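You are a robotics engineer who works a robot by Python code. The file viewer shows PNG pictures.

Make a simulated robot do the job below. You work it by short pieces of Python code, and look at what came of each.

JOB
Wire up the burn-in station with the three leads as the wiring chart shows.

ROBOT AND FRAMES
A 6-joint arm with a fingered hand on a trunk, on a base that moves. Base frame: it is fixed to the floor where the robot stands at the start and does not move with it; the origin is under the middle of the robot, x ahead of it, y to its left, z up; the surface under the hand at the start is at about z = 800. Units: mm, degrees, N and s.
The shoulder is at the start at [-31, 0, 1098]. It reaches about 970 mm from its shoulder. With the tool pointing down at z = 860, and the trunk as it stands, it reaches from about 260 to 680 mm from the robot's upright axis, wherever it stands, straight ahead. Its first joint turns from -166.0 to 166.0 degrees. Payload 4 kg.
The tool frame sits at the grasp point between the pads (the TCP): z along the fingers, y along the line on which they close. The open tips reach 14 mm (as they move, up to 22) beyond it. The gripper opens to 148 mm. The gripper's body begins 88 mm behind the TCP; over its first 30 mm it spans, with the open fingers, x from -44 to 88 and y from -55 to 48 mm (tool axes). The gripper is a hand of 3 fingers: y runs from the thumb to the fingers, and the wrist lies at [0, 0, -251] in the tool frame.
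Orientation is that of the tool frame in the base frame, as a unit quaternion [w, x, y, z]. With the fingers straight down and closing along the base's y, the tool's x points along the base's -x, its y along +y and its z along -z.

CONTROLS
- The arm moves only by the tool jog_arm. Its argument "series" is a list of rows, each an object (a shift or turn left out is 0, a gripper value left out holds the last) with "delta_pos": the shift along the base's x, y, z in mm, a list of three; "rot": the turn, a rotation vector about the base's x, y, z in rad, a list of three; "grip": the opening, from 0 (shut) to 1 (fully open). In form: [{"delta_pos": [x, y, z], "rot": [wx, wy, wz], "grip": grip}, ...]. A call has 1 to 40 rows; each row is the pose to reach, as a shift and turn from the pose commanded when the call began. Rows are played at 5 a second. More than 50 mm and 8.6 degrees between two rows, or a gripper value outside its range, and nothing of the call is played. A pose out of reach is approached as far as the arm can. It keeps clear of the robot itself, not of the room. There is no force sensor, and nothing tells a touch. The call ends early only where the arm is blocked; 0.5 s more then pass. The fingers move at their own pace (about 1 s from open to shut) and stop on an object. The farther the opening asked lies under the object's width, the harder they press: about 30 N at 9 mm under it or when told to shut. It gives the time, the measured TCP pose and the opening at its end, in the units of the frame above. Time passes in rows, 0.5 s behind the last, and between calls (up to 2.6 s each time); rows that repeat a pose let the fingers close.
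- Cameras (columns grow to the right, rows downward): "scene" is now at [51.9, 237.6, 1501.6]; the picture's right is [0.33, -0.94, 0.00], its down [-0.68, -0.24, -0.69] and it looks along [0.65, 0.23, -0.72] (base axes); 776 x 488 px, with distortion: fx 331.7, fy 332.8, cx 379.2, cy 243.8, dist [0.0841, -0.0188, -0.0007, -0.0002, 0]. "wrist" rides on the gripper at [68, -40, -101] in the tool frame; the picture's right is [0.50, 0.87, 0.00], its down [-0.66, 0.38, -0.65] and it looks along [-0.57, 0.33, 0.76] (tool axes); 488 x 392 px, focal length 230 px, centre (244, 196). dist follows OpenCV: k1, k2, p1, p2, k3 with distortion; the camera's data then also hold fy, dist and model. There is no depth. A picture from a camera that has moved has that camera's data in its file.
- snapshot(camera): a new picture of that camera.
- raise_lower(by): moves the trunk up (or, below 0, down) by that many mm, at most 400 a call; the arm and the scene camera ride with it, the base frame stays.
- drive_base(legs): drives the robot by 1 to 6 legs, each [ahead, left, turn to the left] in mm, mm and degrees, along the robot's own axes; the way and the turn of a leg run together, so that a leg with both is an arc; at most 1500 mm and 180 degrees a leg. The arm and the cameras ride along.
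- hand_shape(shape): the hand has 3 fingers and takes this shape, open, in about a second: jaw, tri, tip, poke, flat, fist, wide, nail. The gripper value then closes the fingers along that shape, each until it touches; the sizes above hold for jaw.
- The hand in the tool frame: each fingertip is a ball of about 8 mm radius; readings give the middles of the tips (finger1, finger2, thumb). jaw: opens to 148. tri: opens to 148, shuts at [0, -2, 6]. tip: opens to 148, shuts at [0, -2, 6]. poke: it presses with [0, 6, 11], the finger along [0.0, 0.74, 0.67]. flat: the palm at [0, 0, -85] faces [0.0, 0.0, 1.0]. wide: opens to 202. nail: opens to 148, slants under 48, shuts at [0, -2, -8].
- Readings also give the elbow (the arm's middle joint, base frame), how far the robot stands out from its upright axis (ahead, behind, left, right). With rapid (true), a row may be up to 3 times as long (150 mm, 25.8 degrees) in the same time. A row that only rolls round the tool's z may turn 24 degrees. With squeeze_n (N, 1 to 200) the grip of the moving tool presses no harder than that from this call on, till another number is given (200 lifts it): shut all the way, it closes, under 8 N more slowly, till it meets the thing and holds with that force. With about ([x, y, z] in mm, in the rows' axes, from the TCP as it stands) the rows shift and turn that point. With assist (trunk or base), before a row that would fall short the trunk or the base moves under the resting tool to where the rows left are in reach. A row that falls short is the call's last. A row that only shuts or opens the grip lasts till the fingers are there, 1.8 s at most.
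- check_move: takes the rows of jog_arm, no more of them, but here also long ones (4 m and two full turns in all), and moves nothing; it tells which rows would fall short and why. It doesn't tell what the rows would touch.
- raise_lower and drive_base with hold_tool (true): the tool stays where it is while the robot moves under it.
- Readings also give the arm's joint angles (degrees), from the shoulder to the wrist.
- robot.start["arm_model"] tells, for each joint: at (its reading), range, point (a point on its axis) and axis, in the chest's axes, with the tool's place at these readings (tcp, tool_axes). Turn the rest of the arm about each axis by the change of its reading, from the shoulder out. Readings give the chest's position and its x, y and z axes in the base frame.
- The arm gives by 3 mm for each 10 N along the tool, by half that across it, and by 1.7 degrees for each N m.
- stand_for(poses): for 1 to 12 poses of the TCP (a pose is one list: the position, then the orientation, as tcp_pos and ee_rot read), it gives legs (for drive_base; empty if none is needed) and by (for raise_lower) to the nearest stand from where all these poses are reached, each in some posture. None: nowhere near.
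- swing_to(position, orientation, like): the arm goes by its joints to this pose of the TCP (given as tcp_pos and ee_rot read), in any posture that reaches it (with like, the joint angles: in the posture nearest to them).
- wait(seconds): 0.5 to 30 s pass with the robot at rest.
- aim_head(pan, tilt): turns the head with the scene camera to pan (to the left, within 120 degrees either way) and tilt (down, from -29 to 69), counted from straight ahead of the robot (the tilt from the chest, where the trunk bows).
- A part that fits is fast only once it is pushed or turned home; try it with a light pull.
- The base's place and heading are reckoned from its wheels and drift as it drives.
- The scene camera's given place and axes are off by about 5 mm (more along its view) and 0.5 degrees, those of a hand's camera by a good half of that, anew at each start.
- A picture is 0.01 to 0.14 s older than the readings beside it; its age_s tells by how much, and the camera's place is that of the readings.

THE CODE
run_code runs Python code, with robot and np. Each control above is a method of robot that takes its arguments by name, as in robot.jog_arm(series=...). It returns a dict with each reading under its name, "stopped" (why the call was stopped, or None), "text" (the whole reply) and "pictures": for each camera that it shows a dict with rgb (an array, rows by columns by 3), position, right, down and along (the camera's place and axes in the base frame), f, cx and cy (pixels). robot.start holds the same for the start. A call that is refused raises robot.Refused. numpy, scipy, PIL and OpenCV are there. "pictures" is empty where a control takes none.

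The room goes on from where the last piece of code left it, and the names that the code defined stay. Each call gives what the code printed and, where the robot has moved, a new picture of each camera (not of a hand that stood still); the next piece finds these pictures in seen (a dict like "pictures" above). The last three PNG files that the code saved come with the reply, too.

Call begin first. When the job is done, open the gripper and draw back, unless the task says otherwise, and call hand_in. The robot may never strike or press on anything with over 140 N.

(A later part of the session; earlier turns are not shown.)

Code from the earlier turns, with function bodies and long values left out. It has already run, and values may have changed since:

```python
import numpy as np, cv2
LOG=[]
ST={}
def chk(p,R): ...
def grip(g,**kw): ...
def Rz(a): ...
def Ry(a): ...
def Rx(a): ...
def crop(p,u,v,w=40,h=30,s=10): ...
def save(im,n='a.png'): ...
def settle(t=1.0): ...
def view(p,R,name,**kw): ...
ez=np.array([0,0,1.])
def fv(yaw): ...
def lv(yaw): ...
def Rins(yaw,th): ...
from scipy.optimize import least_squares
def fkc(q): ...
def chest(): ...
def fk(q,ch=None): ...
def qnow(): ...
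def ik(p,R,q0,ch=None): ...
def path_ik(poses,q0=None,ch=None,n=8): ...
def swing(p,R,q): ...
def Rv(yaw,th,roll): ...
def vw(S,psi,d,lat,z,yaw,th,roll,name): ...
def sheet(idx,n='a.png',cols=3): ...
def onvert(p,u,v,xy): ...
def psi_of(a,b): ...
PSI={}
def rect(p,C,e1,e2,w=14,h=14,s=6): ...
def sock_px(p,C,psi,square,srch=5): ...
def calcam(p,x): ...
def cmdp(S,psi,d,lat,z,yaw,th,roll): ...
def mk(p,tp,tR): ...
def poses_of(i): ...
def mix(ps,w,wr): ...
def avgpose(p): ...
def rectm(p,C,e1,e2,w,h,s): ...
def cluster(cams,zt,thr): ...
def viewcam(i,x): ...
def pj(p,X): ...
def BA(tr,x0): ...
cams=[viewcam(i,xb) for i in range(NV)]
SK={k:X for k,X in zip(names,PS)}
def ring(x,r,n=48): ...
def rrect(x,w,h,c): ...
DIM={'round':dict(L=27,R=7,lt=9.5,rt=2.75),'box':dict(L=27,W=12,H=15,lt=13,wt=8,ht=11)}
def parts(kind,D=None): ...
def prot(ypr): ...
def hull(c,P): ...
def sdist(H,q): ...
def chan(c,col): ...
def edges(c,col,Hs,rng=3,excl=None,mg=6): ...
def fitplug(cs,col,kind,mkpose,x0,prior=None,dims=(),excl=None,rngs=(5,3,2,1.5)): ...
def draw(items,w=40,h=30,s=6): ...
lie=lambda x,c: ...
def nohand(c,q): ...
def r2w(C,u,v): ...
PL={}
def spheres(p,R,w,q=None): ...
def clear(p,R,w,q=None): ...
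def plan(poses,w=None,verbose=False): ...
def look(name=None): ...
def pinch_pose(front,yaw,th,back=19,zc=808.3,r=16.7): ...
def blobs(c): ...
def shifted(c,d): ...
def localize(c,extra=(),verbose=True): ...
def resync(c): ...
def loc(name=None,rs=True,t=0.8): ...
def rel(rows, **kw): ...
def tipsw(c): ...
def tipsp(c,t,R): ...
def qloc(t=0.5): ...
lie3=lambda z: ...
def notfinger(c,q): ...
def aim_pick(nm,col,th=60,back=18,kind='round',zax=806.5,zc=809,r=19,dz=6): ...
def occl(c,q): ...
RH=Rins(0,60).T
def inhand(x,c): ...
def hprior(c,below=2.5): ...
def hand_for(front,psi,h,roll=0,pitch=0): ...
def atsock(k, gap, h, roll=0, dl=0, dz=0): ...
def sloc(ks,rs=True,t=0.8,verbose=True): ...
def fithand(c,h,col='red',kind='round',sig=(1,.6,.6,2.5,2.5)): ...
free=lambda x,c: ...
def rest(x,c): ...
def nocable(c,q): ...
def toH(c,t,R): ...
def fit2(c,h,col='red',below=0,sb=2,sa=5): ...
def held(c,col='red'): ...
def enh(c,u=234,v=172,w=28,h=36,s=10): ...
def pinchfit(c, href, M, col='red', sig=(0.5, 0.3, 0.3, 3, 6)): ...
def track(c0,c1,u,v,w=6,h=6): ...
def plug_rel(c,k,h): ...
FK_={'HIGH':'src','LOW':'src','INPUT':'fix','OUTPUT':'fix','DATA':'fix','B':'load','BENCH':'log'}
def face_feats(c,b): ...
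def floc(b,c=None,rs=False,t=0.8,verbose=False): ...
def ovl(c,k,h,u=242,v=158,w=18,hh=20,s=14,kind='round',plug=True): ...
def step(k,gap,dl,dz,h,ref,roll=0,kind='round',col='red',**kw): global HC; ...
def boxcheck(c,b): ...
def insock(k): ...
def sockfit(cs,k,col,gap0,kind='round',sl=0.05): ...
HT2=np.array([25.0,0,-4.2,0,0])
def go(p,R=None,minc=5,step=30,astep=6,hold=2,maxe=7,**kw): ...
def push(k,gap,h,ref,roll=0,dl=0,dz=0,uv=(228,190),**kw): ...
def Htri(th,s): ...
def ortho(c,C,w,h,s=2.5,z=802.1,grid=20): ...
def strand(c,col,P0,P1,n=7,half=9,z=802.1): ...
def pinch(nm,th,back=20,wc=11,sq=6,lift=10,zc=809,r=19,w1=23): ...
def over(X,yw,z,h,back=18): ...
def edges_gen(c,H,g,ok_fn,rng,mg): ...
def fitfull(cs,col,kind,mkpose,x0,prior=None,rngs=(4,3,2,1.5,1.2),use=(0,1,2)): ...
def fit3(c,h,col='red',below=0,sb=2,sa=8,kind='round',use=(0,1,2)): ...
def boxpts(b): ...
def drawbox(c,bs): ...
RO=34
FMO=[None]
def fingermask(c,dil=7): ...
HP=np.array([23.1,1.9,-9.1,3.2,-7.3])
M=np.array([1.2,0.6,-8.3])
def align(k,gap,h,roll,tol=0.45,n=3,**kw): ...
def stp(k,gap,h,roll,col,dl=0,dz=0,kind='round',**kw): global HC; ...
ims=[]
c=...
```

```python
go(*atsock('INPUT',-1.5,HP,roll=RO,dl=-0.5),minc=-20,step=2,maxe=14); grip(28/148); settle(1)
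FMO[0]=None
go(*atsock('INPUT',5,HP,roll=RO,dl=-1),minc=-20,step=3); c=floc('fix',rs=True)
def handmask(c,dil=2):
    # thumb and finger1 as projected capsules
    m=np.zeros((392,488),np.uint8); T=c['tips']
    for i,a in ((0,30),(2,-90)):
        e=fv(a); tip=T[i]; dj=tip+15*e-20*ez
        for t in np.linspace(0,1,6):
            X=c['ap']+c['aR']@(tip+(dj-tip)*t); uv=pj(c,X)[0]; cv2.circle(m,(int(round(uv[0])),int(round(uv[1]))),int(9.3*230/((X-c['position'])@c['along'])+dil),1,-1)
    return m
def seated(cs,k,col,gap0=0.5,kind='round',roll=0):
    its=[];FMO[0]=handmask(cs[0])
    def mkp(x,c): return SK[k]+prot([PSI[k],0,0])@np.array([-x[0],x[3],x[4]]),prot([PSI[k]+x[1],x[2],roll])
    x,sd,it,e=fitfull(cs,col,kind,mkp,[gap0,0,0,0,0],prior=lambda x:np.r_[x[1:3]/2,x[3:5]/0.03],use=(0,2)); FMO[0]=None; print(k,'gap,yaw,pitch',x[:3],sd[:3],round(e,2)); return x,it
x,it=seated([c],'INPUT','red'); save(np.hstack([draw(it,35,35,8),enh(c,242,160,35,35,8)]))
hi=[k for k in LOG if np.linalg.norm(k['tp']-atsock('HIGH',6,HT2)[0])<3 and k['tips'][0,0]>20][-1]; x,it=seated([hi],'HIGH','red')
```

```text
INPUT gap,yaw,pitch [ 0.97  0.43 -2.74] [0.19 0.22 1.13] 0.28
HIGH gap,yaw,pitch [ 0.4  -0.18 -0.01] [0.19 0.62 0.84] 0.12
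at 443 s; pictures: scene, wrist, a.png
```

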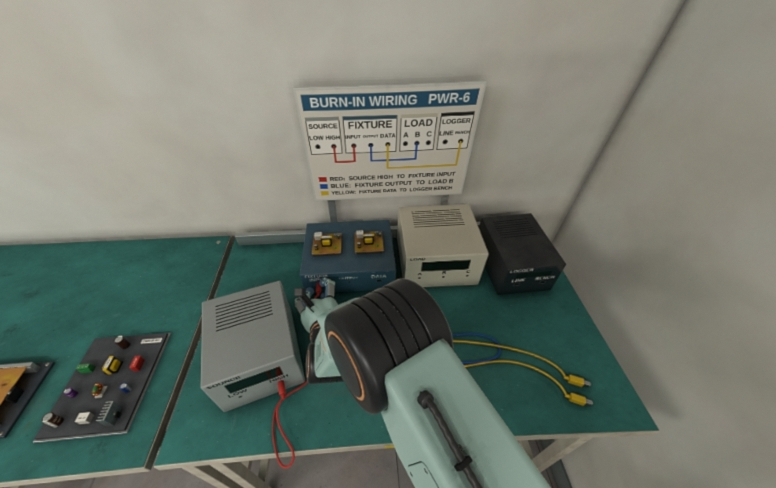

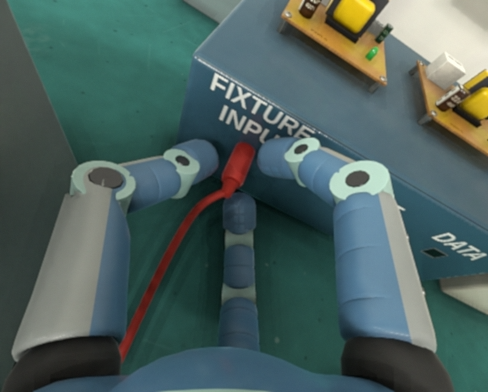

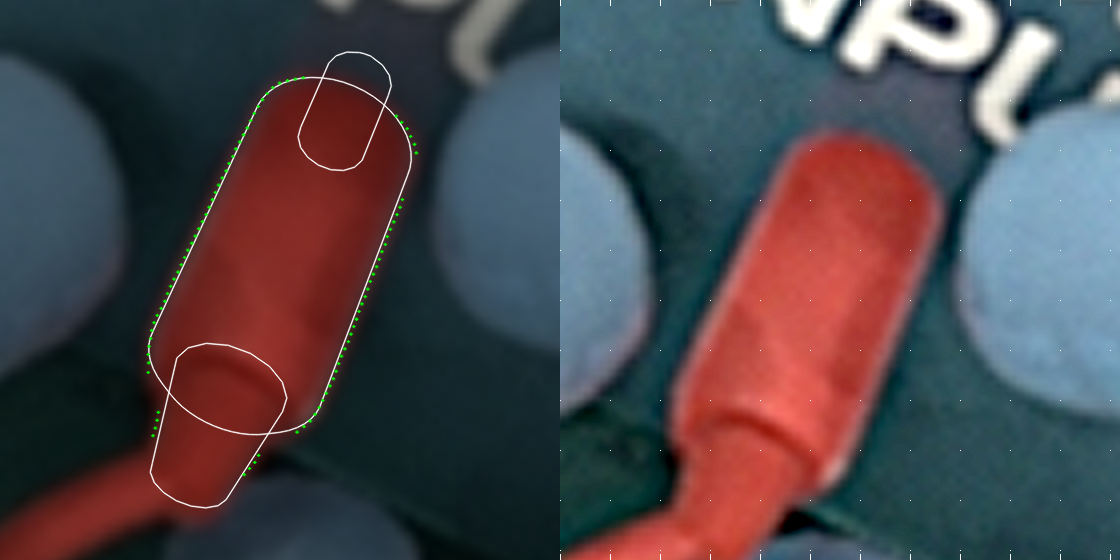

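```python
p,R=atsock('INPUT',20,HP,roll=RO,dl=-25,dz=30)
W=[(p,R),(p+[10,-60,50],R),([520,430,930],Rins(45,55)),([510,450,900],Rins(80,55))]
print(plan(W,verbose=True))
for w in W: go(*w,minc=3,step=20)
grip(0.6); c=loc(); save(ortho(c,[480,500],130,130,3.5))
```

```text
[541.46 552.39 879.42] [-52.  60.  97.  23. -54.  85.] 14.5 ('f1tip', 'fix') None
[551.46 492.39 929.42] [-46.  51. 109.  17. -55.  88.] 29.9 ('f1tip', 'fix') None
[520. 430. 930.] [-38.  39. 120.  -6. -38.  58.] 61.0 ('f2tip', 'fix') None
[510. 450. 900.] [-27.  47. 106. -70. -42.  84.] 79.8 ('f2tip', 'table') None
((np.float64(14.467685304995058), 'f1tip', 'fix'), None)
loc n 17 shift [ 0.45 -0.65 -0.54 -0.07 -0.    0.02] med 0.06
  true-cmd [-0.64 -0.67 -1.19] [-0.12 -0.01  0.07]
at 451 s; pictures: scene, wrist, a.png
```

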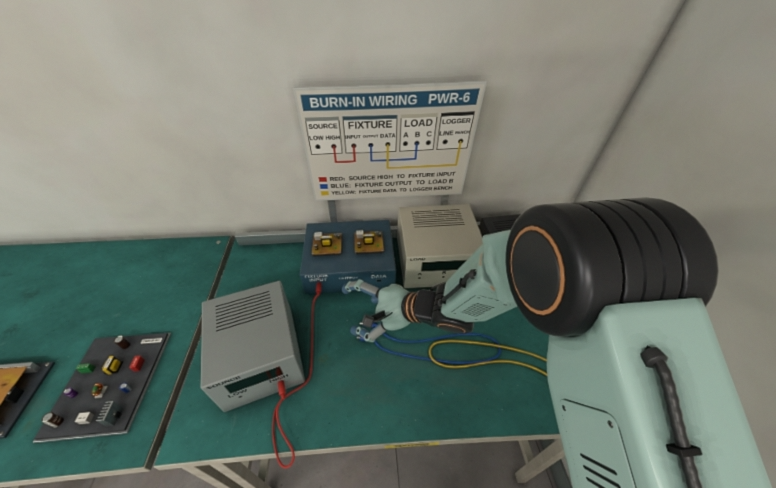

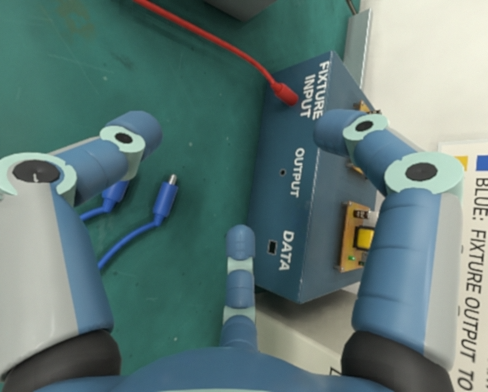

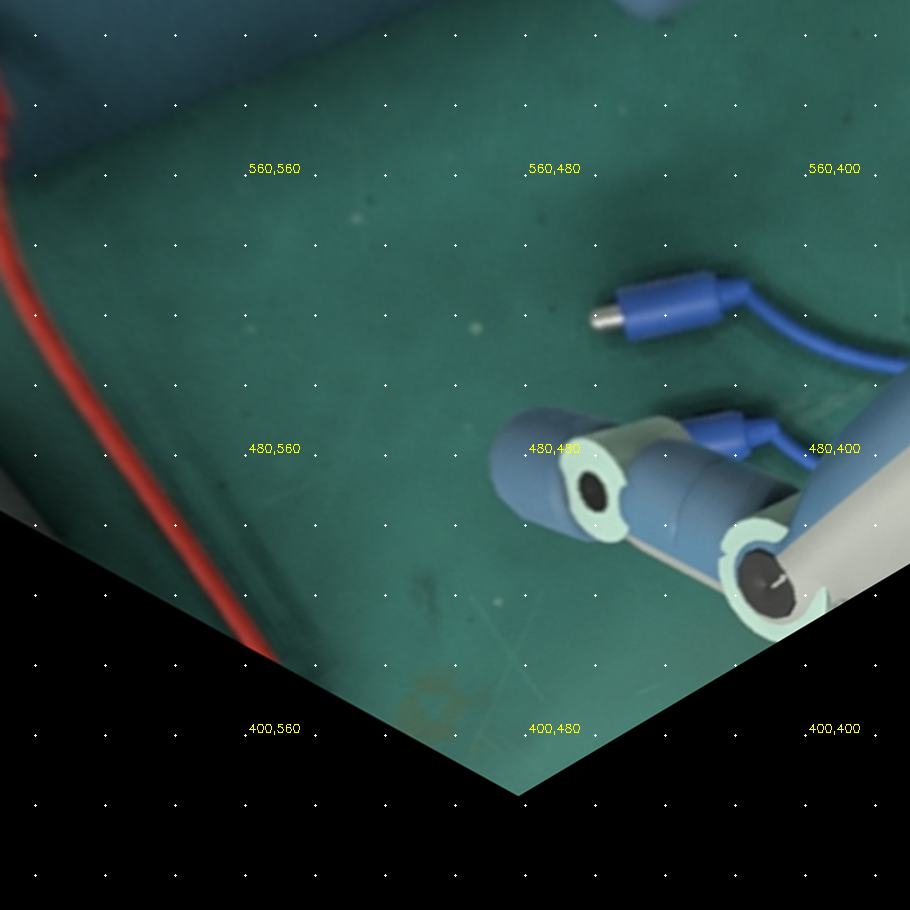

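```python
cV=c
x,sd,it,e=fitfull([c],'blue','round',lie3(806.5),PL['blue1'][[0,1,3]]); print(x,sd,e,PL['blue1']); a=draw(it,30,30,6)
PL['blue1']=np.array([x[0],x[1],806.5,x[2]])
grip(30/148)
g,Rg=pinch_pose(PL['blue1'],PL['blue1'][3],60,zc=809,r=19,back=20)
print(plan([(g+[0,0,40],Rg),(g+[0,0,5],Rg)],verbose=True))
go(g+[0,0,35],Rg); c=loc(); sp=strand(c,'blue',[471,360],[478,398],n=5,half=6); print(sp); print(strand(cV,'blue',[471,360],[478,398],n=5,half=6)); print(strand(cams[19],'blue',[471,360],[478,398],n=5,half=6))
go(g+[0,0,7],Rg,minc=0,step=8); c=loc()
x,sd,it,e=fitfull([c],'blue','round',lie3(806.5),PL['blue1'][[0,1,3]]); print(x,sd,e); save(np.hstack([a,draw(it,30,30,6)]))
```

```text
[518.04 450.29 101.18] [0.07 0.11 0.22] 0.14233393802575733 [517.46 449.79 806.55 102.    25.44   6.45]
[522.   430.23 860.23] [-20.  60.  86. -99. -58.  93.] 39.4 ('f2tip', 'table') None
[522.   430.23 825.23] [-20.  65.  83. -98. -58.  91.] 4.4 ('f2tip', 'table') None
((np.float64(4.441154273187976), 'f2tip', 'table'), None)
loc n 11 shift [ 0.23 -0.44  0.76  0.03 -0.02  0.01] med 0.07
  true-cmd [-0.95 -0.04  1.27] [-0.08  0.2   0.12]
[[471.05 359.99]
 [471.04 369.81]
 [471.84 379.49]
 [473.44 389.02]
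 [476.75 398.23]]
[[466.39 360.85]
 [475.43 369.01]
 [478.49 378.27]
 [472.31 389.23]
 [477.81 398.03]]
[[471.48 359.91]
 [471.53 369.72]
 [472.52 379.37]
 [474.67 388.79]
 [478.44 397.92]]
loc n 12 shift [-0.14  0.86 -0.16  0.   -0.01  0.13] med 0.05
  true-cmd [ 0.29  0.55 -0.66] [ 0.1  -0.21  0.2 ]
[517.69 450.33 101.81] [0.07 0.1  0.24] 0.17249361312363476
at 456 s; pictures: scene, wrist, a.png
```

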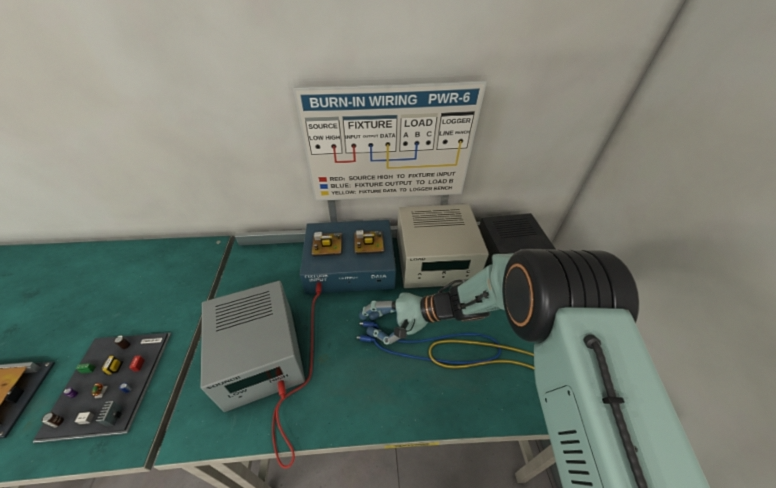

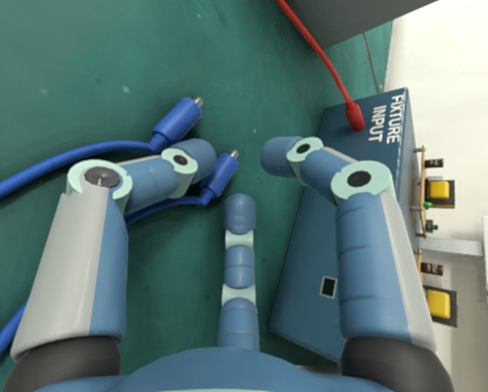

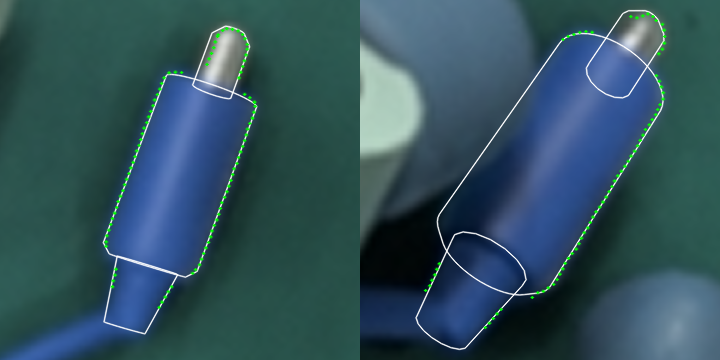

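```python
PL['blue1']=np.array([x[0],x[1],806.5,x[2]])
cA,c=pinch('blue1',60,back=20,lift=14)
h0=toH(cA,PL['blue1'][:3],prot([PL['blue1'][3],0,0])); print(h0); h,it=fit3(c,h0,col='blue',below=2.8); save(draw(it,35,35,8),'b.png')
```

```text
loc n 13 shift [ 0.37  0.4   0.26  0.05 -0.06 -0.07] med 0.08
  true-cmd [0.39 0.48 0.25] [ 0.14 -0.22 -0.48]
[[-3.3, -0.7, 33.0], [-20.7, -19.1, 4.8], [-20.4, 18.4, 4.2]]
loc n 12 shift [ 0.34 -0.93  0.37 -0.04  0.    0.08] med 0.15
  true-cmd [ 0.02 -0.98  0.79] [-0.07 -0.01  0.01]
22.3 [[-7.3, 0.6, 28.3], [-21.4, -15.5, 2.1], [-21.2, 16.1, 2.0]]
loc n 13 shift [-0.03  0.09  0.21  0.03 -0.06  0.06] med 0.13
  true-cmd [ 0.63 -0.93  0.68] [-0.03 -0.11  0.01]
12.2 [[-14.7, -0.3, 16.6], [-19.3, -13.4, 2.4], [-20.8, 10.8, 3.8]]
loc n 9 shift [ 0.37 -0.13 -0.33  0.08 -0.01 -0.04] med 0.09
  true-cmd [ 0.61 -1.04  0.04] [0.04 0.23 0.  ]
12.2 [[6.8, 0.1, 4.9], [2.3, -12.9, -9.4], [0.6, 11.3, -7.8]]
[ 21.47   0.67 -11.72   0.46  -0.04]
inhand [ 24.61  -2.04 -14.59  -2.41  -2.55] [0.46 0.32 0.52 0.58 0.61] 0.22 36 tips in plug frame [[-18.8, 1.4, 18.7], [-22.0, -11.8, 4.2], [-24.9, 12.3, 5.7]]
at 466 s; pictures: scene, wrist, a.png, b.png
```

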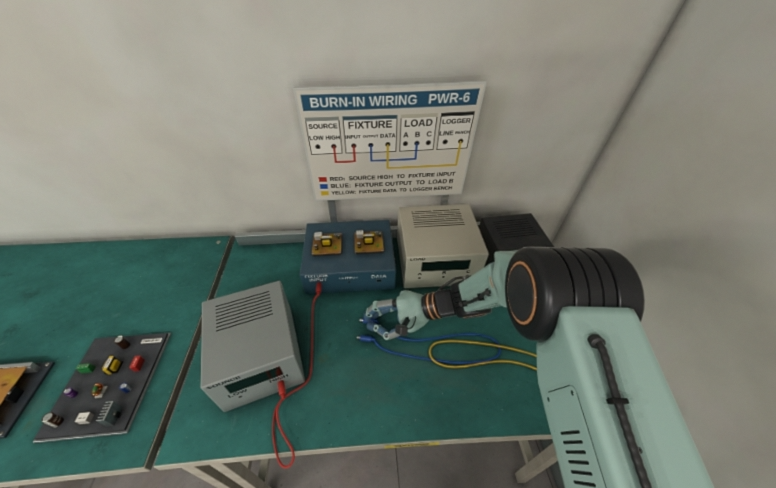

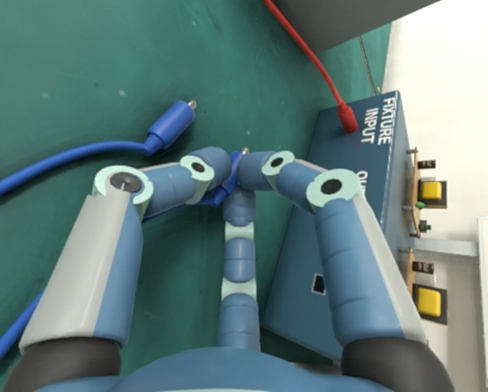

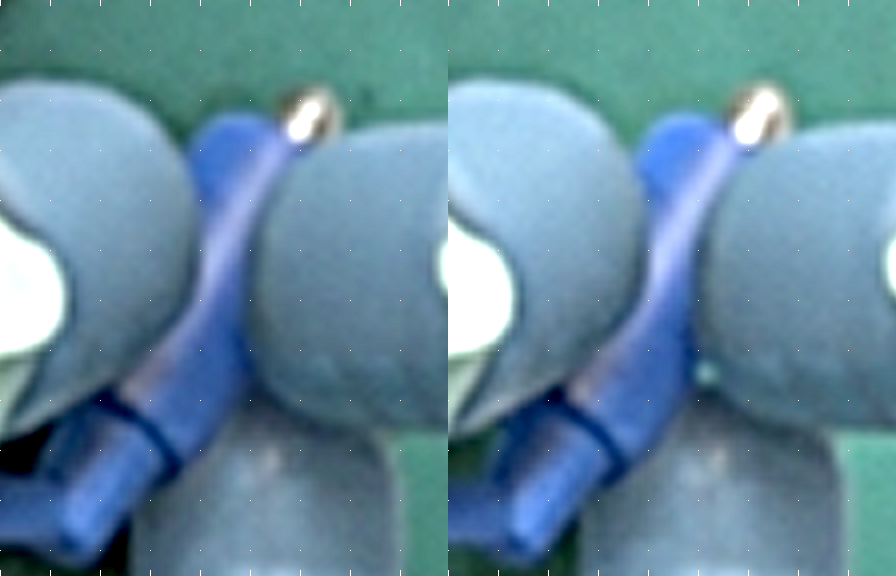

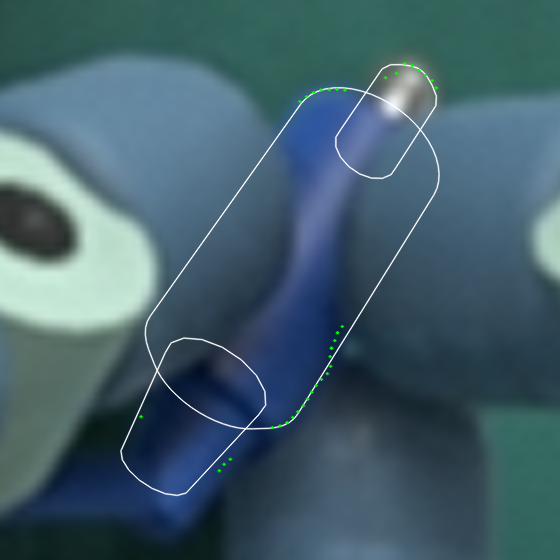

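```python
def ledge(X,yw,h,col,zax=810.0,wl=18):
    p,R=over(X,yw,zax,h)
    go(*over(X,yw,823,h),step=6,astep=2,minc=0); c=loc(); ims=[enh(c,234,172,32,40,6)]
    go(*over(X,yw,813,h),step=2,minc=-3); c=loc(); t,Rp=inhand(h,c); print('axis point',t-18*Rp[:,0],ST['r']['width'])
    go(p,R,step=1,minc=-5); c=loc(rs=False); ims.append(enh(c,234,172,32,40,6)); print(tipsw(c)[:,2])
    grip(wl/148); c=loc(rs=False,t=1.2); print(ST['r']['width'],tipsw(c)[:,2])
    dz=tipsw(c)[1:,2].mean()-808.3; go(p-[0,0,dz],R,step=1.5,minc=-6); c=loc(rs=False); print(tipsw(c)[:,2]); ims.append(enh(c,234,172,32,40,6))
    x5,sd,it2,e=fitfull([c],col,'round',free,[*(X[:2]+18*fv(yw)[:2]),810.5,yw,0],rngs=(6,4,3,2,1.5),prior=lambda x:np.r_[(x[2]-810.5)/1.5,(x[3]-yw)/15,x[4]/10]); print(x5,sd,tipsp(c,x5[:3],prot([x5[3],x5[4],0])).round(1).tolist())
    save(np.hstack(ims+[draw(it2,32,40,6)])); return c,x5
HP=np.array([21.5,0,-11.7,0,0]); X=np.array([471.4,374,0])
c,x5=ledge(X,103,HP,'blue')
```

```text
loc n 16 shift [-0.03 -0.23 -0.17  0.03 -0.07  0.07] med 0.12
  true-cmd [-0.62  0.44  0.44] [0.04 0.03 0.18]
loc n 11 shift [ 0.83 -0.14 -0.02  0.   -0.05  0.08] med 0.1
  true-cmd [ 0.57  0.2  -0.39] [-0.01  0.07  0.19]
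axis point [471.95 374.19 812.61] 10.4
loc n 12 shift [ 0.09  0.08  0.47  0.02  0.02 -0.04] med 0.1
  true-cmd [-0.06 -0.13 -0.11] [-0.    0.07 -0.29]
[828.97 813.4  812.63]
loc n 11 shift [ 0.12  0.2   0.35 -0.06 -0.   -0.07] med 0.06
  true-cmd [-0.16  0.1  -0.39] [-0.09  0.06 -0.33]
17.3 [833.77 811.34 811.22]
loc n 15 shift [ 1.21 -0.09  0.16 -0.02  0.02 -0.07] med 0.08
  true-cmd [ 0.48  0.24 -0.12] [-0.06  0.12 -0.34]
[831.08 809.34 808.48]
[470.08 393.3  810.66  98.46   8.67] [0.19 0.54 0.45 1.43 2.36] [[-6.3, 0.6, 21.6], [-20.5, -13.9, 1.8], [-22.7, 16.1, 1.3]]
at 479 s; pictures: scene, wrist, a.png
```

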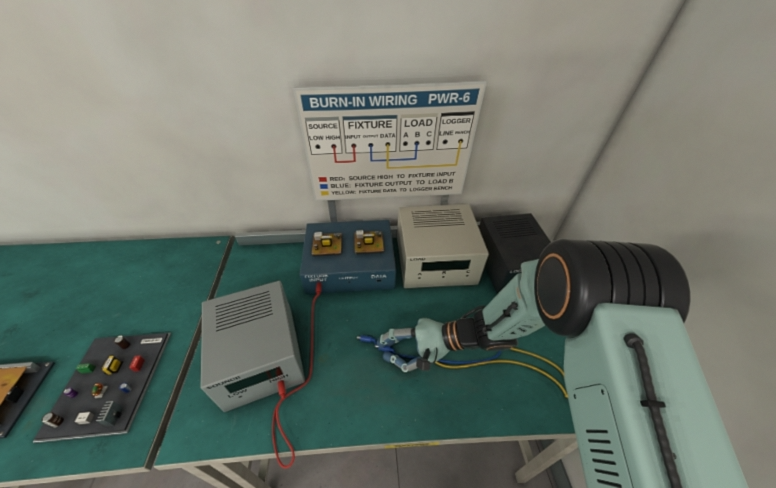

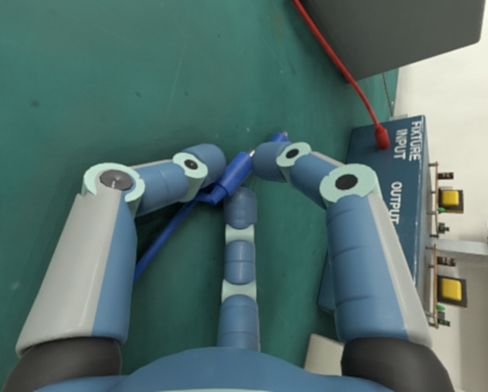

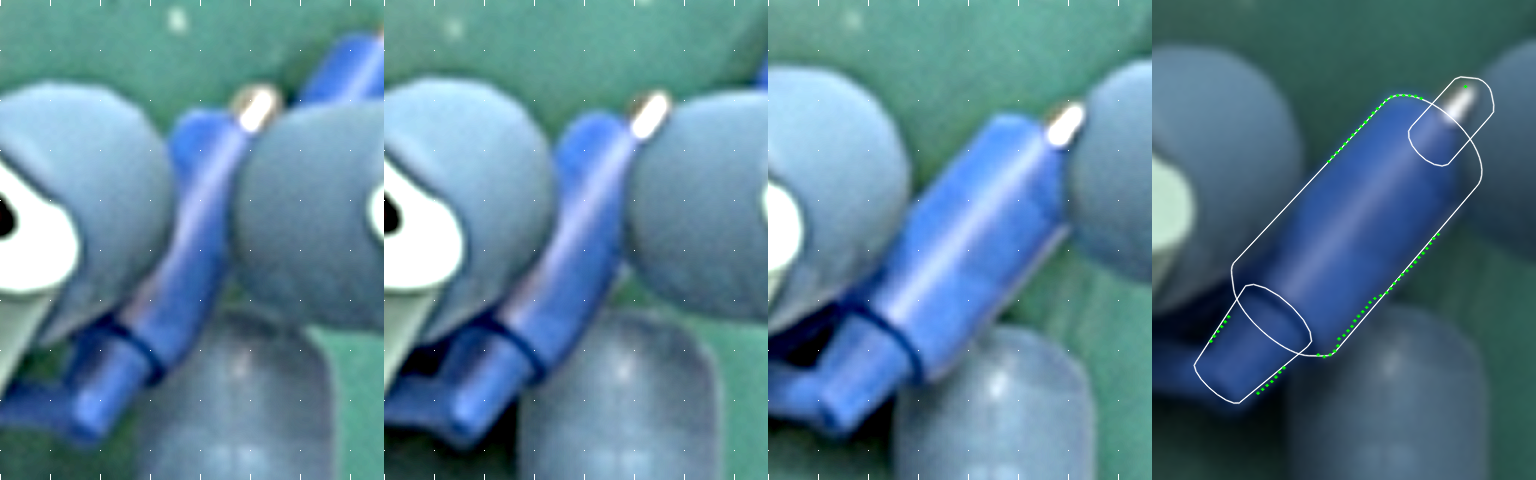

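```python
resync(c); p2=ST['cp'].copy(); R2=ST['cR'].copy()
rel([(p2+[0,0,-1],11),(p2+[0,0,-2],None),(p2+[0,0,-2],None)],squeeze_n=6); cA=loc(rs=False,t=2); print(ST['r']['width'],tipsw(cA)[:,2])
go(p2+[0,0,9],R2,minc=-10,step=3); c=loc(); print(ST['r']['width'],(c['tips']@RH).round(1).tolist())
h0=toH(cA,x5[:3],prot([x5[3],x5[4],0])); print(h0); h,it=fit3(c,h0,col='blue',below=1.5,use=(0,2))
save(np.hstack([enh(cA,234,172,40,45,6),enh(c,234,172,40,45,6),draw(it,40,45,6)]))
```

```text
loc n 12 shift [ 0.42 -0.04 -0.07 -0.02 -0.05  0.04] med 0.12
  true-cmd [-0.45 -0.22  0.33] [ 0.06 -0.01  0.02]
14.4 [823.16 810.42 808.18]
loc n 13 shift [ 0.47  0.38 -0.74  0.03 -0.02  0.04] med 0.08
  true-cmd [ 0.49 -0.02 -0.47] [ 0.05 -0.03  0.  ]
13.1 [[7.9, 0.8, 5.4], [1.9, -11.7, -6.5], [1.6, 13.1, -9.8]]
[22.61 -2.9  -6.29 -4.2   8.65]
inhand [ 25.29  -1.   -10.32  -1.24  -2.48] [0.66 0.38 0.64 1.24 1.62] 0.1 38 tips in plug frame [[-18.1, 1.5, 15.0], [-23.3, -11.2, 2.8], [-24.0, 13.6, -0.5]]
at 484 s; pictures: scene, wrist, a.png
```

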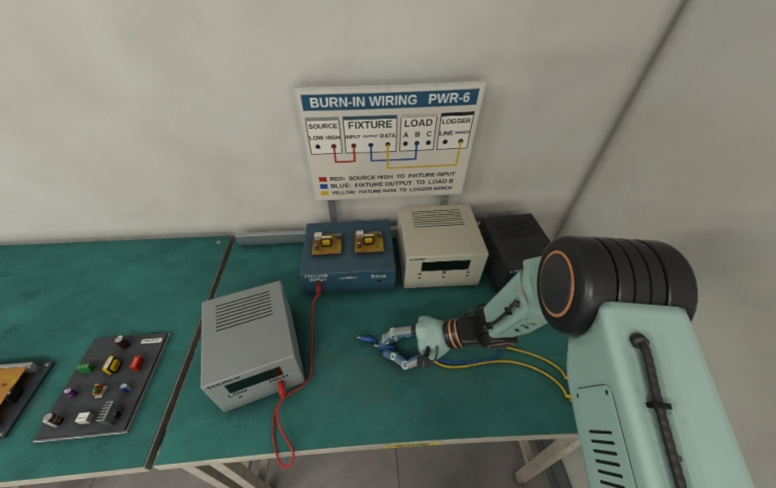

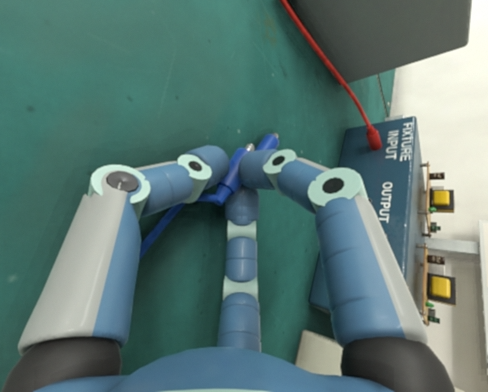

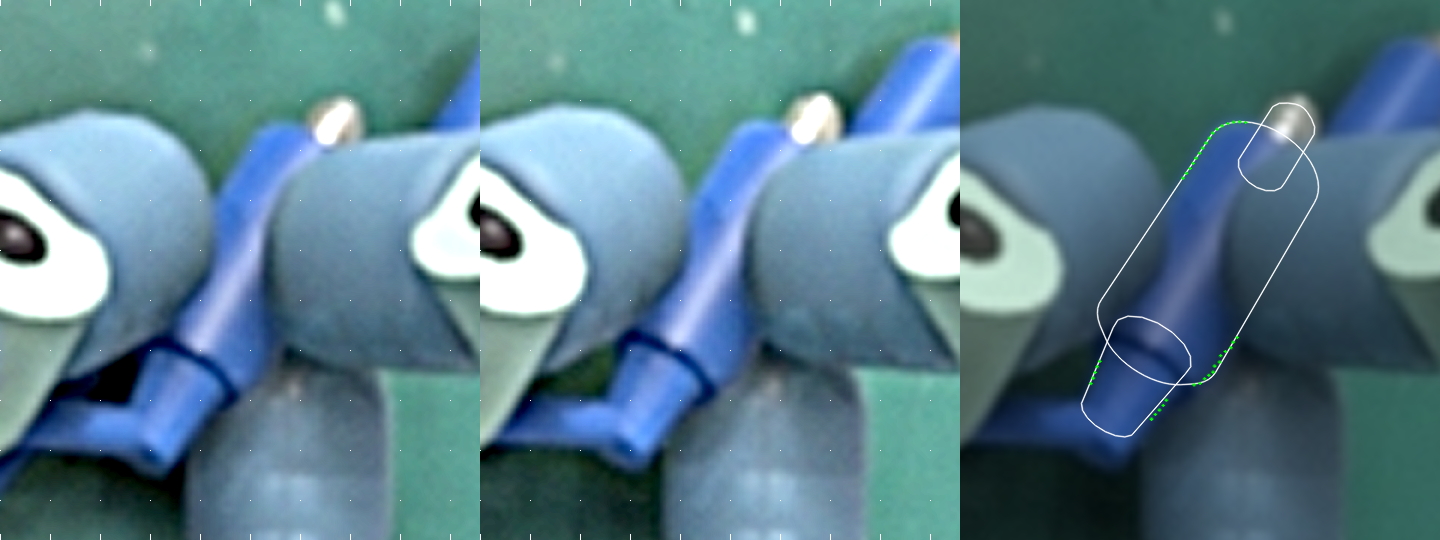

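```python
def fitfull(cs,col,kind,mkpose,x0,prior=None,rngs=(4,3,2,1.5,1.2),use=(0,1,2),sbias=0.5):
    x=np.r_[np.array(x0,float),0]; PP=parts(kind); FM=[fingermask(c) for c in cs]
    def Hs(x,c): t,R=mkpose(x[:-1],c); return [hull(c,P@R.T+t) for P in PP]
    for rng in rngs:
        E=[]
        for c,fm in zip(cs,FM):
            im=c['rgb'].astype(np.float32); H=Hs(x,c); vis=lambda q:fm[np.clip(np.round(q[:,1]).astype(int),0,391),np.clip(np.round(q[:,0]).astype(int),0,487)]==0
            gb={'red':im[...,0]-0.4*im[...,1]-0.3*im[...,2],'blue':im[...,2]-0.9*im[...,1]-0.2*im[...,0],'yellow':im[...,0]-0.6*im[...,2]}[col]; gt=np.minimum(im[...,0],105)-0.3*np.minimum(im[...,1],110)
            t,R=mkpose(x[:-1],c); end=pj(c,t-(DIM[kind]['L']+9)*R[:,0])[0]
            E.append([edges_gen(c,H[0],gb,lambda q:vis(q)&(sdist(H[1],q)>1.5)&(sdist(H[2],q)>2),rng,4),
                      edges_gen(c,H[1],gt,lambda q:vis(q)&(sdist(H[0],q)>2),rng,6) if 1 in use else np.zeros((0,2)),
                      edges_gen(c,H[2],gb,lambda q:vis(q)&(sdist(H[0],q)>2)&(np.linalg.norm(q-end,axis=1)>6.5),rng,4) if 2 in use else np.zeros((0,2))])
        def res(x):
            r=[(sdist(H,e)-b)/sg for c,Ec in zip(cs,E) for H,e,sg,b in zip(Hs(x,c),Ec,(.45,.45,.7),(x[-1],0,x[-1])) if len(e)]+[x[-1:]/sbias]
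            if prior: r.append(prior(x[:-1]))
            return np.concatenate(r)
        s=least_squares(res,x,loss='soft_l1'); x=s.x
    sd=np.sqrt(np.diag(np.linalg.pinv(s.jac.T@s.jac)))
    return x[:-1],sd[:-1],[(c,Hs(x,c),np.vstack(Ec)) for c,Ec in zip(cs,E)],x[-1]
def fit3(c,h,col='red',below=0,sb=2,sa=8,kind='round',use=(0,1,2),sl=0.15):
    T=c['tips']@RH; M=(T[1]+T[2])/2; M[1]*=0.5
    def pr(x):
        l=prot([x[3],x[4],0]).T@(M-x[:3]); return np.array([l[1]/sl,(l[2]-below)/sb,(x[3]-h[3])/sa,(x[4]-h[4])/sa])
    x,sd,it,e=fitfull([c],col,kind,inhand,h,prior=pr,use=use); print('inhand',x,sd,'bias',round(e,2),len(it[0][2]),'tips',((T-x[:3])@prot([x[3],x[4],0])).round(1).tolist()); return x,it
FMO[0]=handmask(c,1)
c_tab=[k for k in LOG[-16:] if abs(k['tp'][0]-522)<3 and k['tips'][0,0]<10][0]
FMO[0]=handmask(c_tab,1); h1,it1=fit3(c_tab,HP,col='blue',below=2.8); print('known',HP)
FMO[0]=handmask(c,1); h,it=fit3(c,np.array([23.5,0,-8.5,0,-2]),col='blue',below=-0.7)
save(np.hstack([draw(it1,30,38,9),draw(it,30,38,9)]))
```

```text
inhand [ 22.51  -0.71 -12.59  -0.79  -1.51] [0.31 0.24 0.31 0.57 0.69] bias 0.01 47 tips [[-16.2, 0.6, 17.1], [-20.1, -12.5, 2.7], [-22.2, 11.7, 4.2]]
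known [ 21.5   0.  -11.7   0.    0. ]
inhand [22.51  1.31 -6.98  2.65  2.84] [0.32 0.21 0.28 0.54 0.7 ] bias -0.46 64 tips [[-14.0, 0.2, 13.1], [-21.1, -12.0, 1.5], [-20.4, 12.8, -1.8]]
at 484 s; pictures: a.png
```

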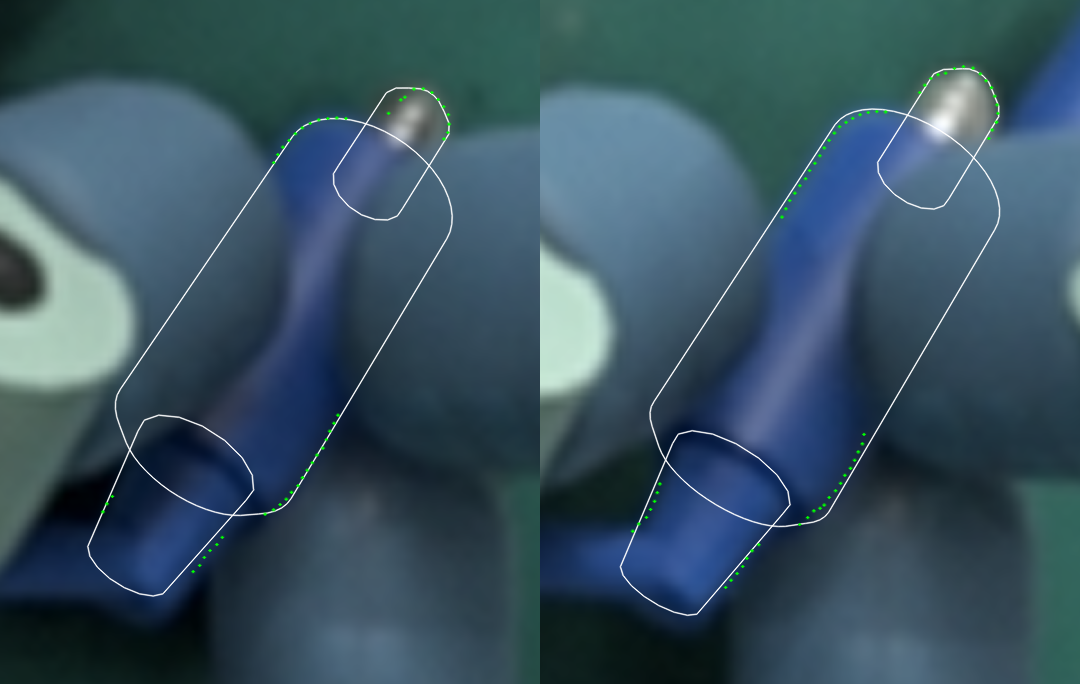

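```python
HP=np.array([22.8,1.0,-7.4,2.0,2.0])
def carry(W,col,step=10,astep=2.5,minc=3):
    print(plan(W,verbose=True)); ims=[]
    for p,R in W:
        go(p,R,step=step,astep=astep,hold=1,minc=minc); c=look(); im=c['rgb'][160:200,222:248].astype(float)
        f={'blue':(im[...,2]>1.65*im[...,1]),'yellow':(im[...,0]>1.8*im[...,2]),'red':(im[...,0]>1.8*im[...,1])}[col].mean(); print(ST['r']['width'],round(f,2)); ims.append(enh(c,234,172,32,36,4))
        if f<0.08: break
    save(np.hstack(ims)); return c
W=[(ST['cp']+[0,0,12],ST['cR']),hand_for([520,370,835],80,HP),hand_for([580,320,845],50,HP),hand_for([640,265,845],22.5,HP),atsock('B',22,HP)]
c=carry(W,'blue')
c=floc('load',rs=True,verbose=True); its=[]
h=HP
for k in LOG[-4:]:
    FMO[0]=handmask(k,1); h,it=fit3(k,h,col='blue',below=-0.5,use=(0,1,2) if len(its)<2 else (0,2)); its.append(it[0]); print('    tip',h[:3]+9.5*prot([h[3],h[4],0])[:,0])
save(draw(its,26,36,7),'b.png')
```

```text
[473.15 370.81 839.14] [-15.  58.  98. -98. -59.  81.] 21.8 ('f2tip', 'table') None
[516.29 347.76 843.19] [-15.  54. 110. -70. -52.  71.] 22.8 ('f2tip', 'table') None
[565.66 302.6  853.19] [-17.  51. 119. -32. -53.  61.] 28.3 ('thtip', 'table') None
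[619.25 256.18 853.19] [-22.  51. 117.   3. -52.  57.] 35.8 ('thtip', 'table') None
[659.46 269.65 853.01] [-22.  53. 109.   3. -46.  57.] 23.8 ('f1tip', 'load') None
((np.float64(21.82199983397618), 'f2tip', 'table'), None)
13.1 0.28
13.1 0.29
13.1 0.34
13.5 0.41
13.5 0.42
loc n 17 shift [-0.45 -0.21  0.12 -0.01  0.07 -0.01] med 0.1
inhand [22.79  0.93 -7.78  1.6   0.23] [0.3  0.2  0.28 0.49 0.66] bias -0.4 60 tips [[-14.9, 0.3, 13.3], [-21.2, -12.1, 1.4], [-20.8, 12.8, -1.9]]
    tip [32.28  1.2  -7.74]
inhand [22.12  1.39 -7.36  2.92  0.94] [0.26 0.18 0.25 0.46 0.58] bias -0.51 63 tips [[-14.0, 0.2, 13.0], [-20.8, -12.0, 1.2], [-19.9, 12.8, -2.1]]
    tip [31.61  1.87 -7.2 ]
inhand [21.72  1.85 -6.74  4.32  3.07] [0.36 0.46 0.65 1.36 1.79] bias -0.66 46 tips [[-13.2, 0.0, 12.9], [-20.7, -12.0, 1.4], [-19.3, 12.7, -2.0]]
    tip [31.18  2.57 -6.23]
inhand [21.9   1.6  -6.93  3.56  2.26] [0.32 0.41 0.58 1.2  1.56] bias -0.55 48 tips [[-13.5, 0.1, 12.9], [-20.7, -12.0, 1.3], [-19.6, 12.8, -2.1]]
    tip [31.37  2.19 -6.56]
at 495 s; pictures: scene, wrist, a.png, b.png
```

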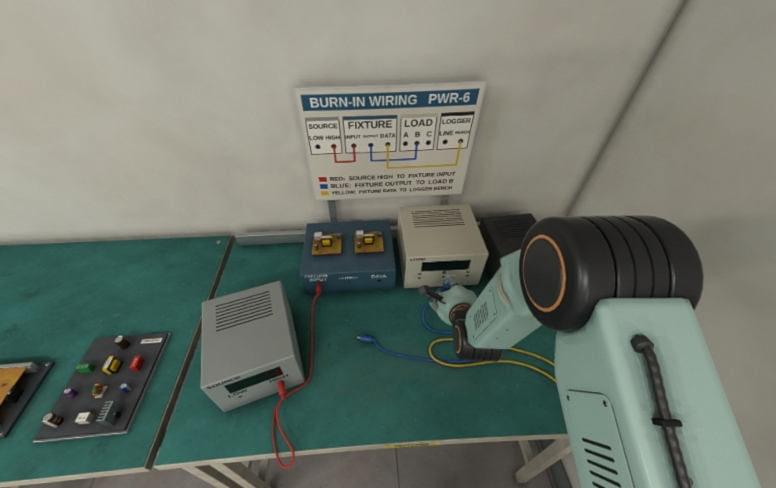

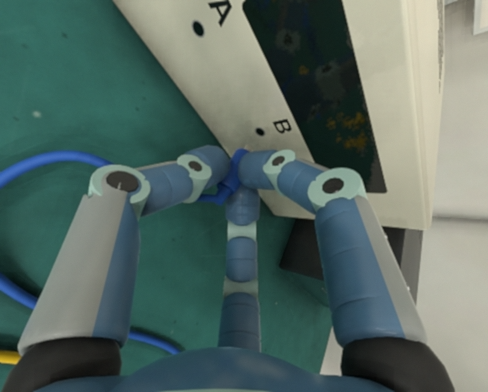

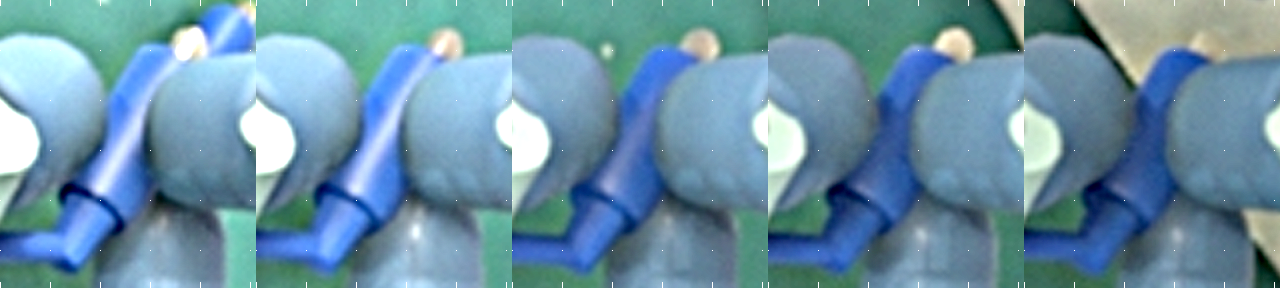

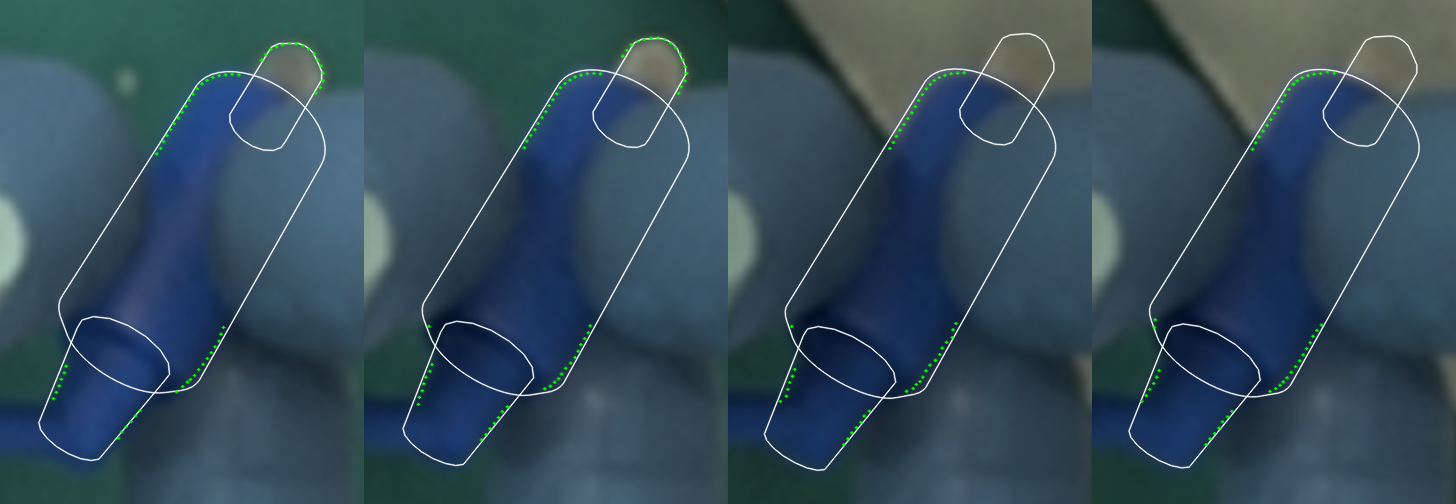

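```python
HP=np.array([22.4,1.15,-7.55,2.2,0.5]); M=np.array([1.7,0.4,-8.0])
c=align('B',14,HP,0,n=2); ims=[]; ST['dx']=np.zeros(5); FMO[0]=handmask(c,1)
for gap in (11.5,9.5,7.5,5.5):
    c,lag,gp=stp('B',gap,HP,0,'blue')
    if ST['dx'][0]<-2: break
save(np.hstack(ims))
```

```text
front rel [-13.99  -0.17  -0.31]
(11.5, 0, 0) hand [-11.7   0.3   0.2] lag 0.2 slip [-0.5 -0.   0.   1.   1.3] PLUG front [-12.2   0.6   0.6] ang [1.3 1.5] w 13.5
(9.5, 0, 0) hand [-10.    0.2   0.1] lag 0.5 slip [-0.4 -0.  -0.   1.1  1. ] PLUG front [-10.4   0.5   0.4] ang [1.3 1.2] w 13.5
(7.5, 0, 0) hand [-8.7  0.   0.2] lag 1.2 slip [-0.4 -0.  -0.   0.4  0.6] PLUG front [-9.1  0.1  0.4] ang [0.7 0.8] w 13.5
(5.5, 0, 0) hand [-7.5 -0.1  0.4] lag 2.0 slip [-1.   0.2 -0.2  1.5  2.1] PLUG front [-8.6  0.6  0.9] ang [1.8 2.3] w 11.6
at 502 s; pictures: scene, wrist, a.png
```

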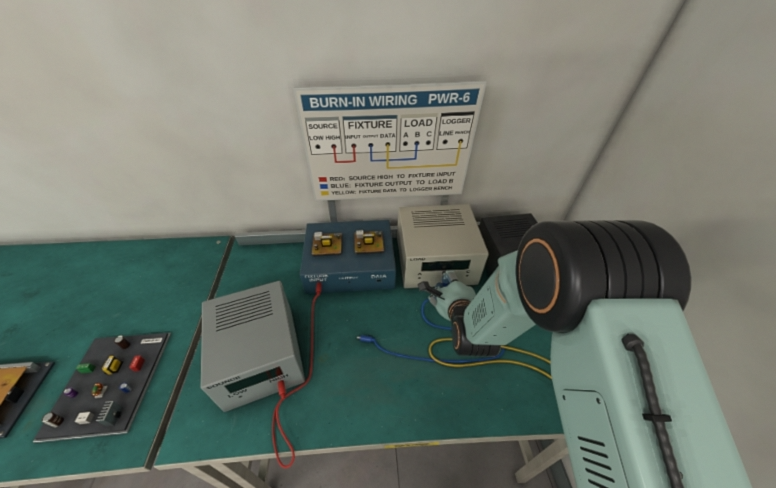

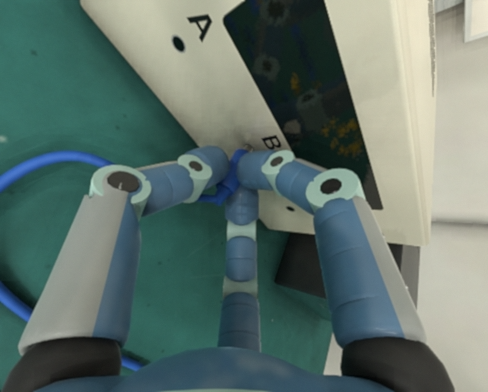

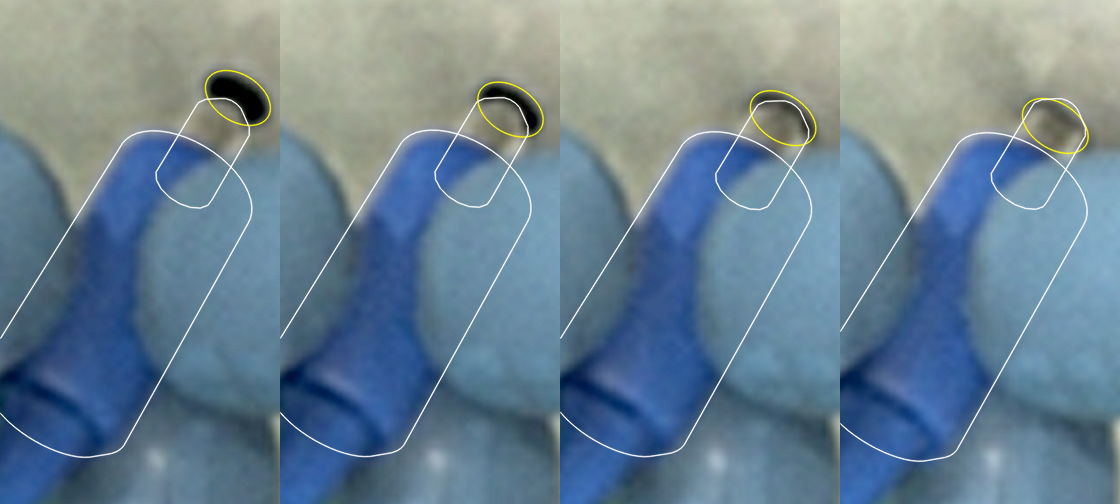

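```python
ims=[]
for gap in (3.5,1.5,-0.5,-2.5):
    c,lag,gp=stp('B',gap,HP,0,'blue')
    if lag>6 or ST['dx'][0]<-3.5: break
boxcheck(c,'load'); print((c['tips']@RH).round(1).tolist()); save(np.hstack(ims))
```

```text
(3.5, 0, 0) hand [-4.9  0.2  0.2] lag 1.4 slip [-3.2  0.6 -0.4  2.   6.3] PLUG front [-8.2  1.4  1.7] ang [2.2 6.4] w 11.1
(1.5, 0, 0) hand [-2.9  0.  -0.5] lag 1.4 slip [-4.7  0.7 -0.6  1.   6.3] PLUG front [-7.7  0.9  0.7] ang [1.2 6.5] w 11.3
face px offset vs bench [-0.05 -0.27] 4
[[9.5, 0.3, 5.5], [2.2, -12.5, -7.2], [1.4, 12.4, -9.1]]
at 506 s; pictures: scene, wrist, a.png
```

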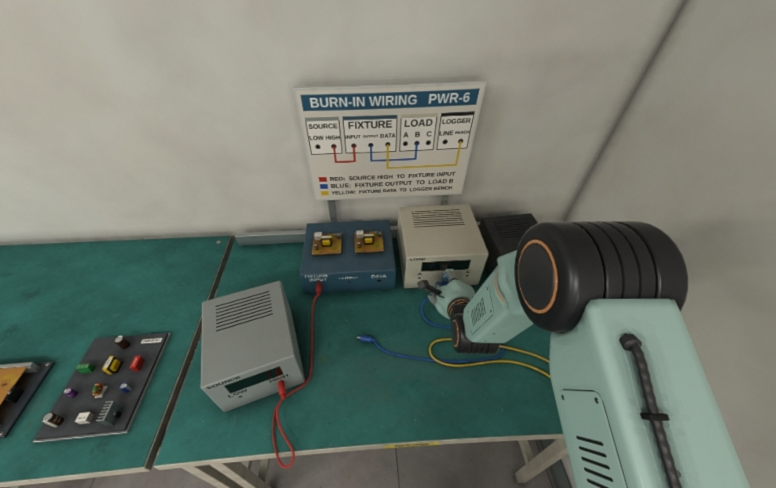

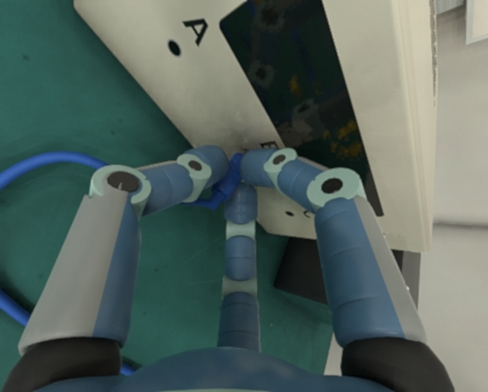

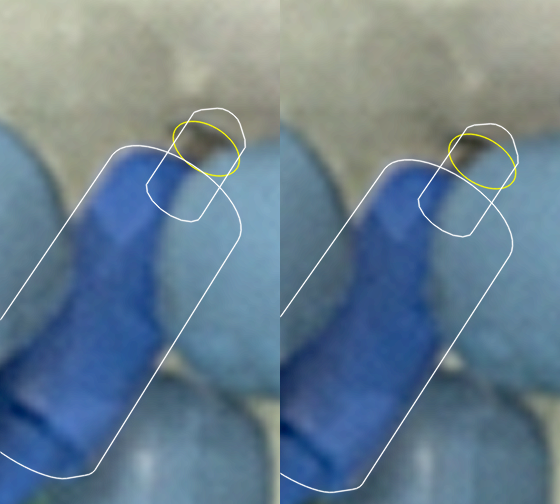

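```python
ims=[]
grip(0,squeeze_n=10); settle(1)
for gap in (-0.5,-2.5,-4.5,-6.5):
    c,lag,gp=stp('B',gap,HP,0,'blue')
    if lag>6 or ST['dx'][0]<-8.5 or gp<4: break
boxcheck(c,'load'); print((c['tips']@RH).round(1).tolist()); save(np.hstack(ims))
```

```text
(-0.5, 0, 0) hand [-1.3  0.2  0.5] lag 1.8 slip [-5.9  0.7 -0.5  1.   4.9] PLUG front [-7.3  1.1  1.2] ang [1.3 5.1] w 10.6
(-2.5, 0, 0) hand [-0.8  0.3  0.8] lag 3.3 slip [-6.   0.6 -0.7  0.9  4.1] PLUG front [-6.8  1.1  1.2] ang [1.2 4.3] w 11.0
(-4.5, 0, 0) hand [0.6 0.2 0.7] lag 3.9 slip [-6.   0.6 -0.9 -0.2  2.7] PLUG front [-5.4  0.7  0.5] ang [0.1 2.8] w 11.1
(-6.5, 0, 0) hand [1.4 0.2 1.4] lag 5.1 slip [-6.7  0.7 -0.6  0.8  3.5] PLUG front [-5.3  1.1  1.7] ang [1.2 3.5] w 10.9
face px offset vs bench [-0.17 -0.28] 4
[[6.1, -0.2, 3.8], [1.3, -9.6, -6.8], [1.5, 12.0, -9.9]]
at 513 s; pictures: scene, wrist, a.png
```

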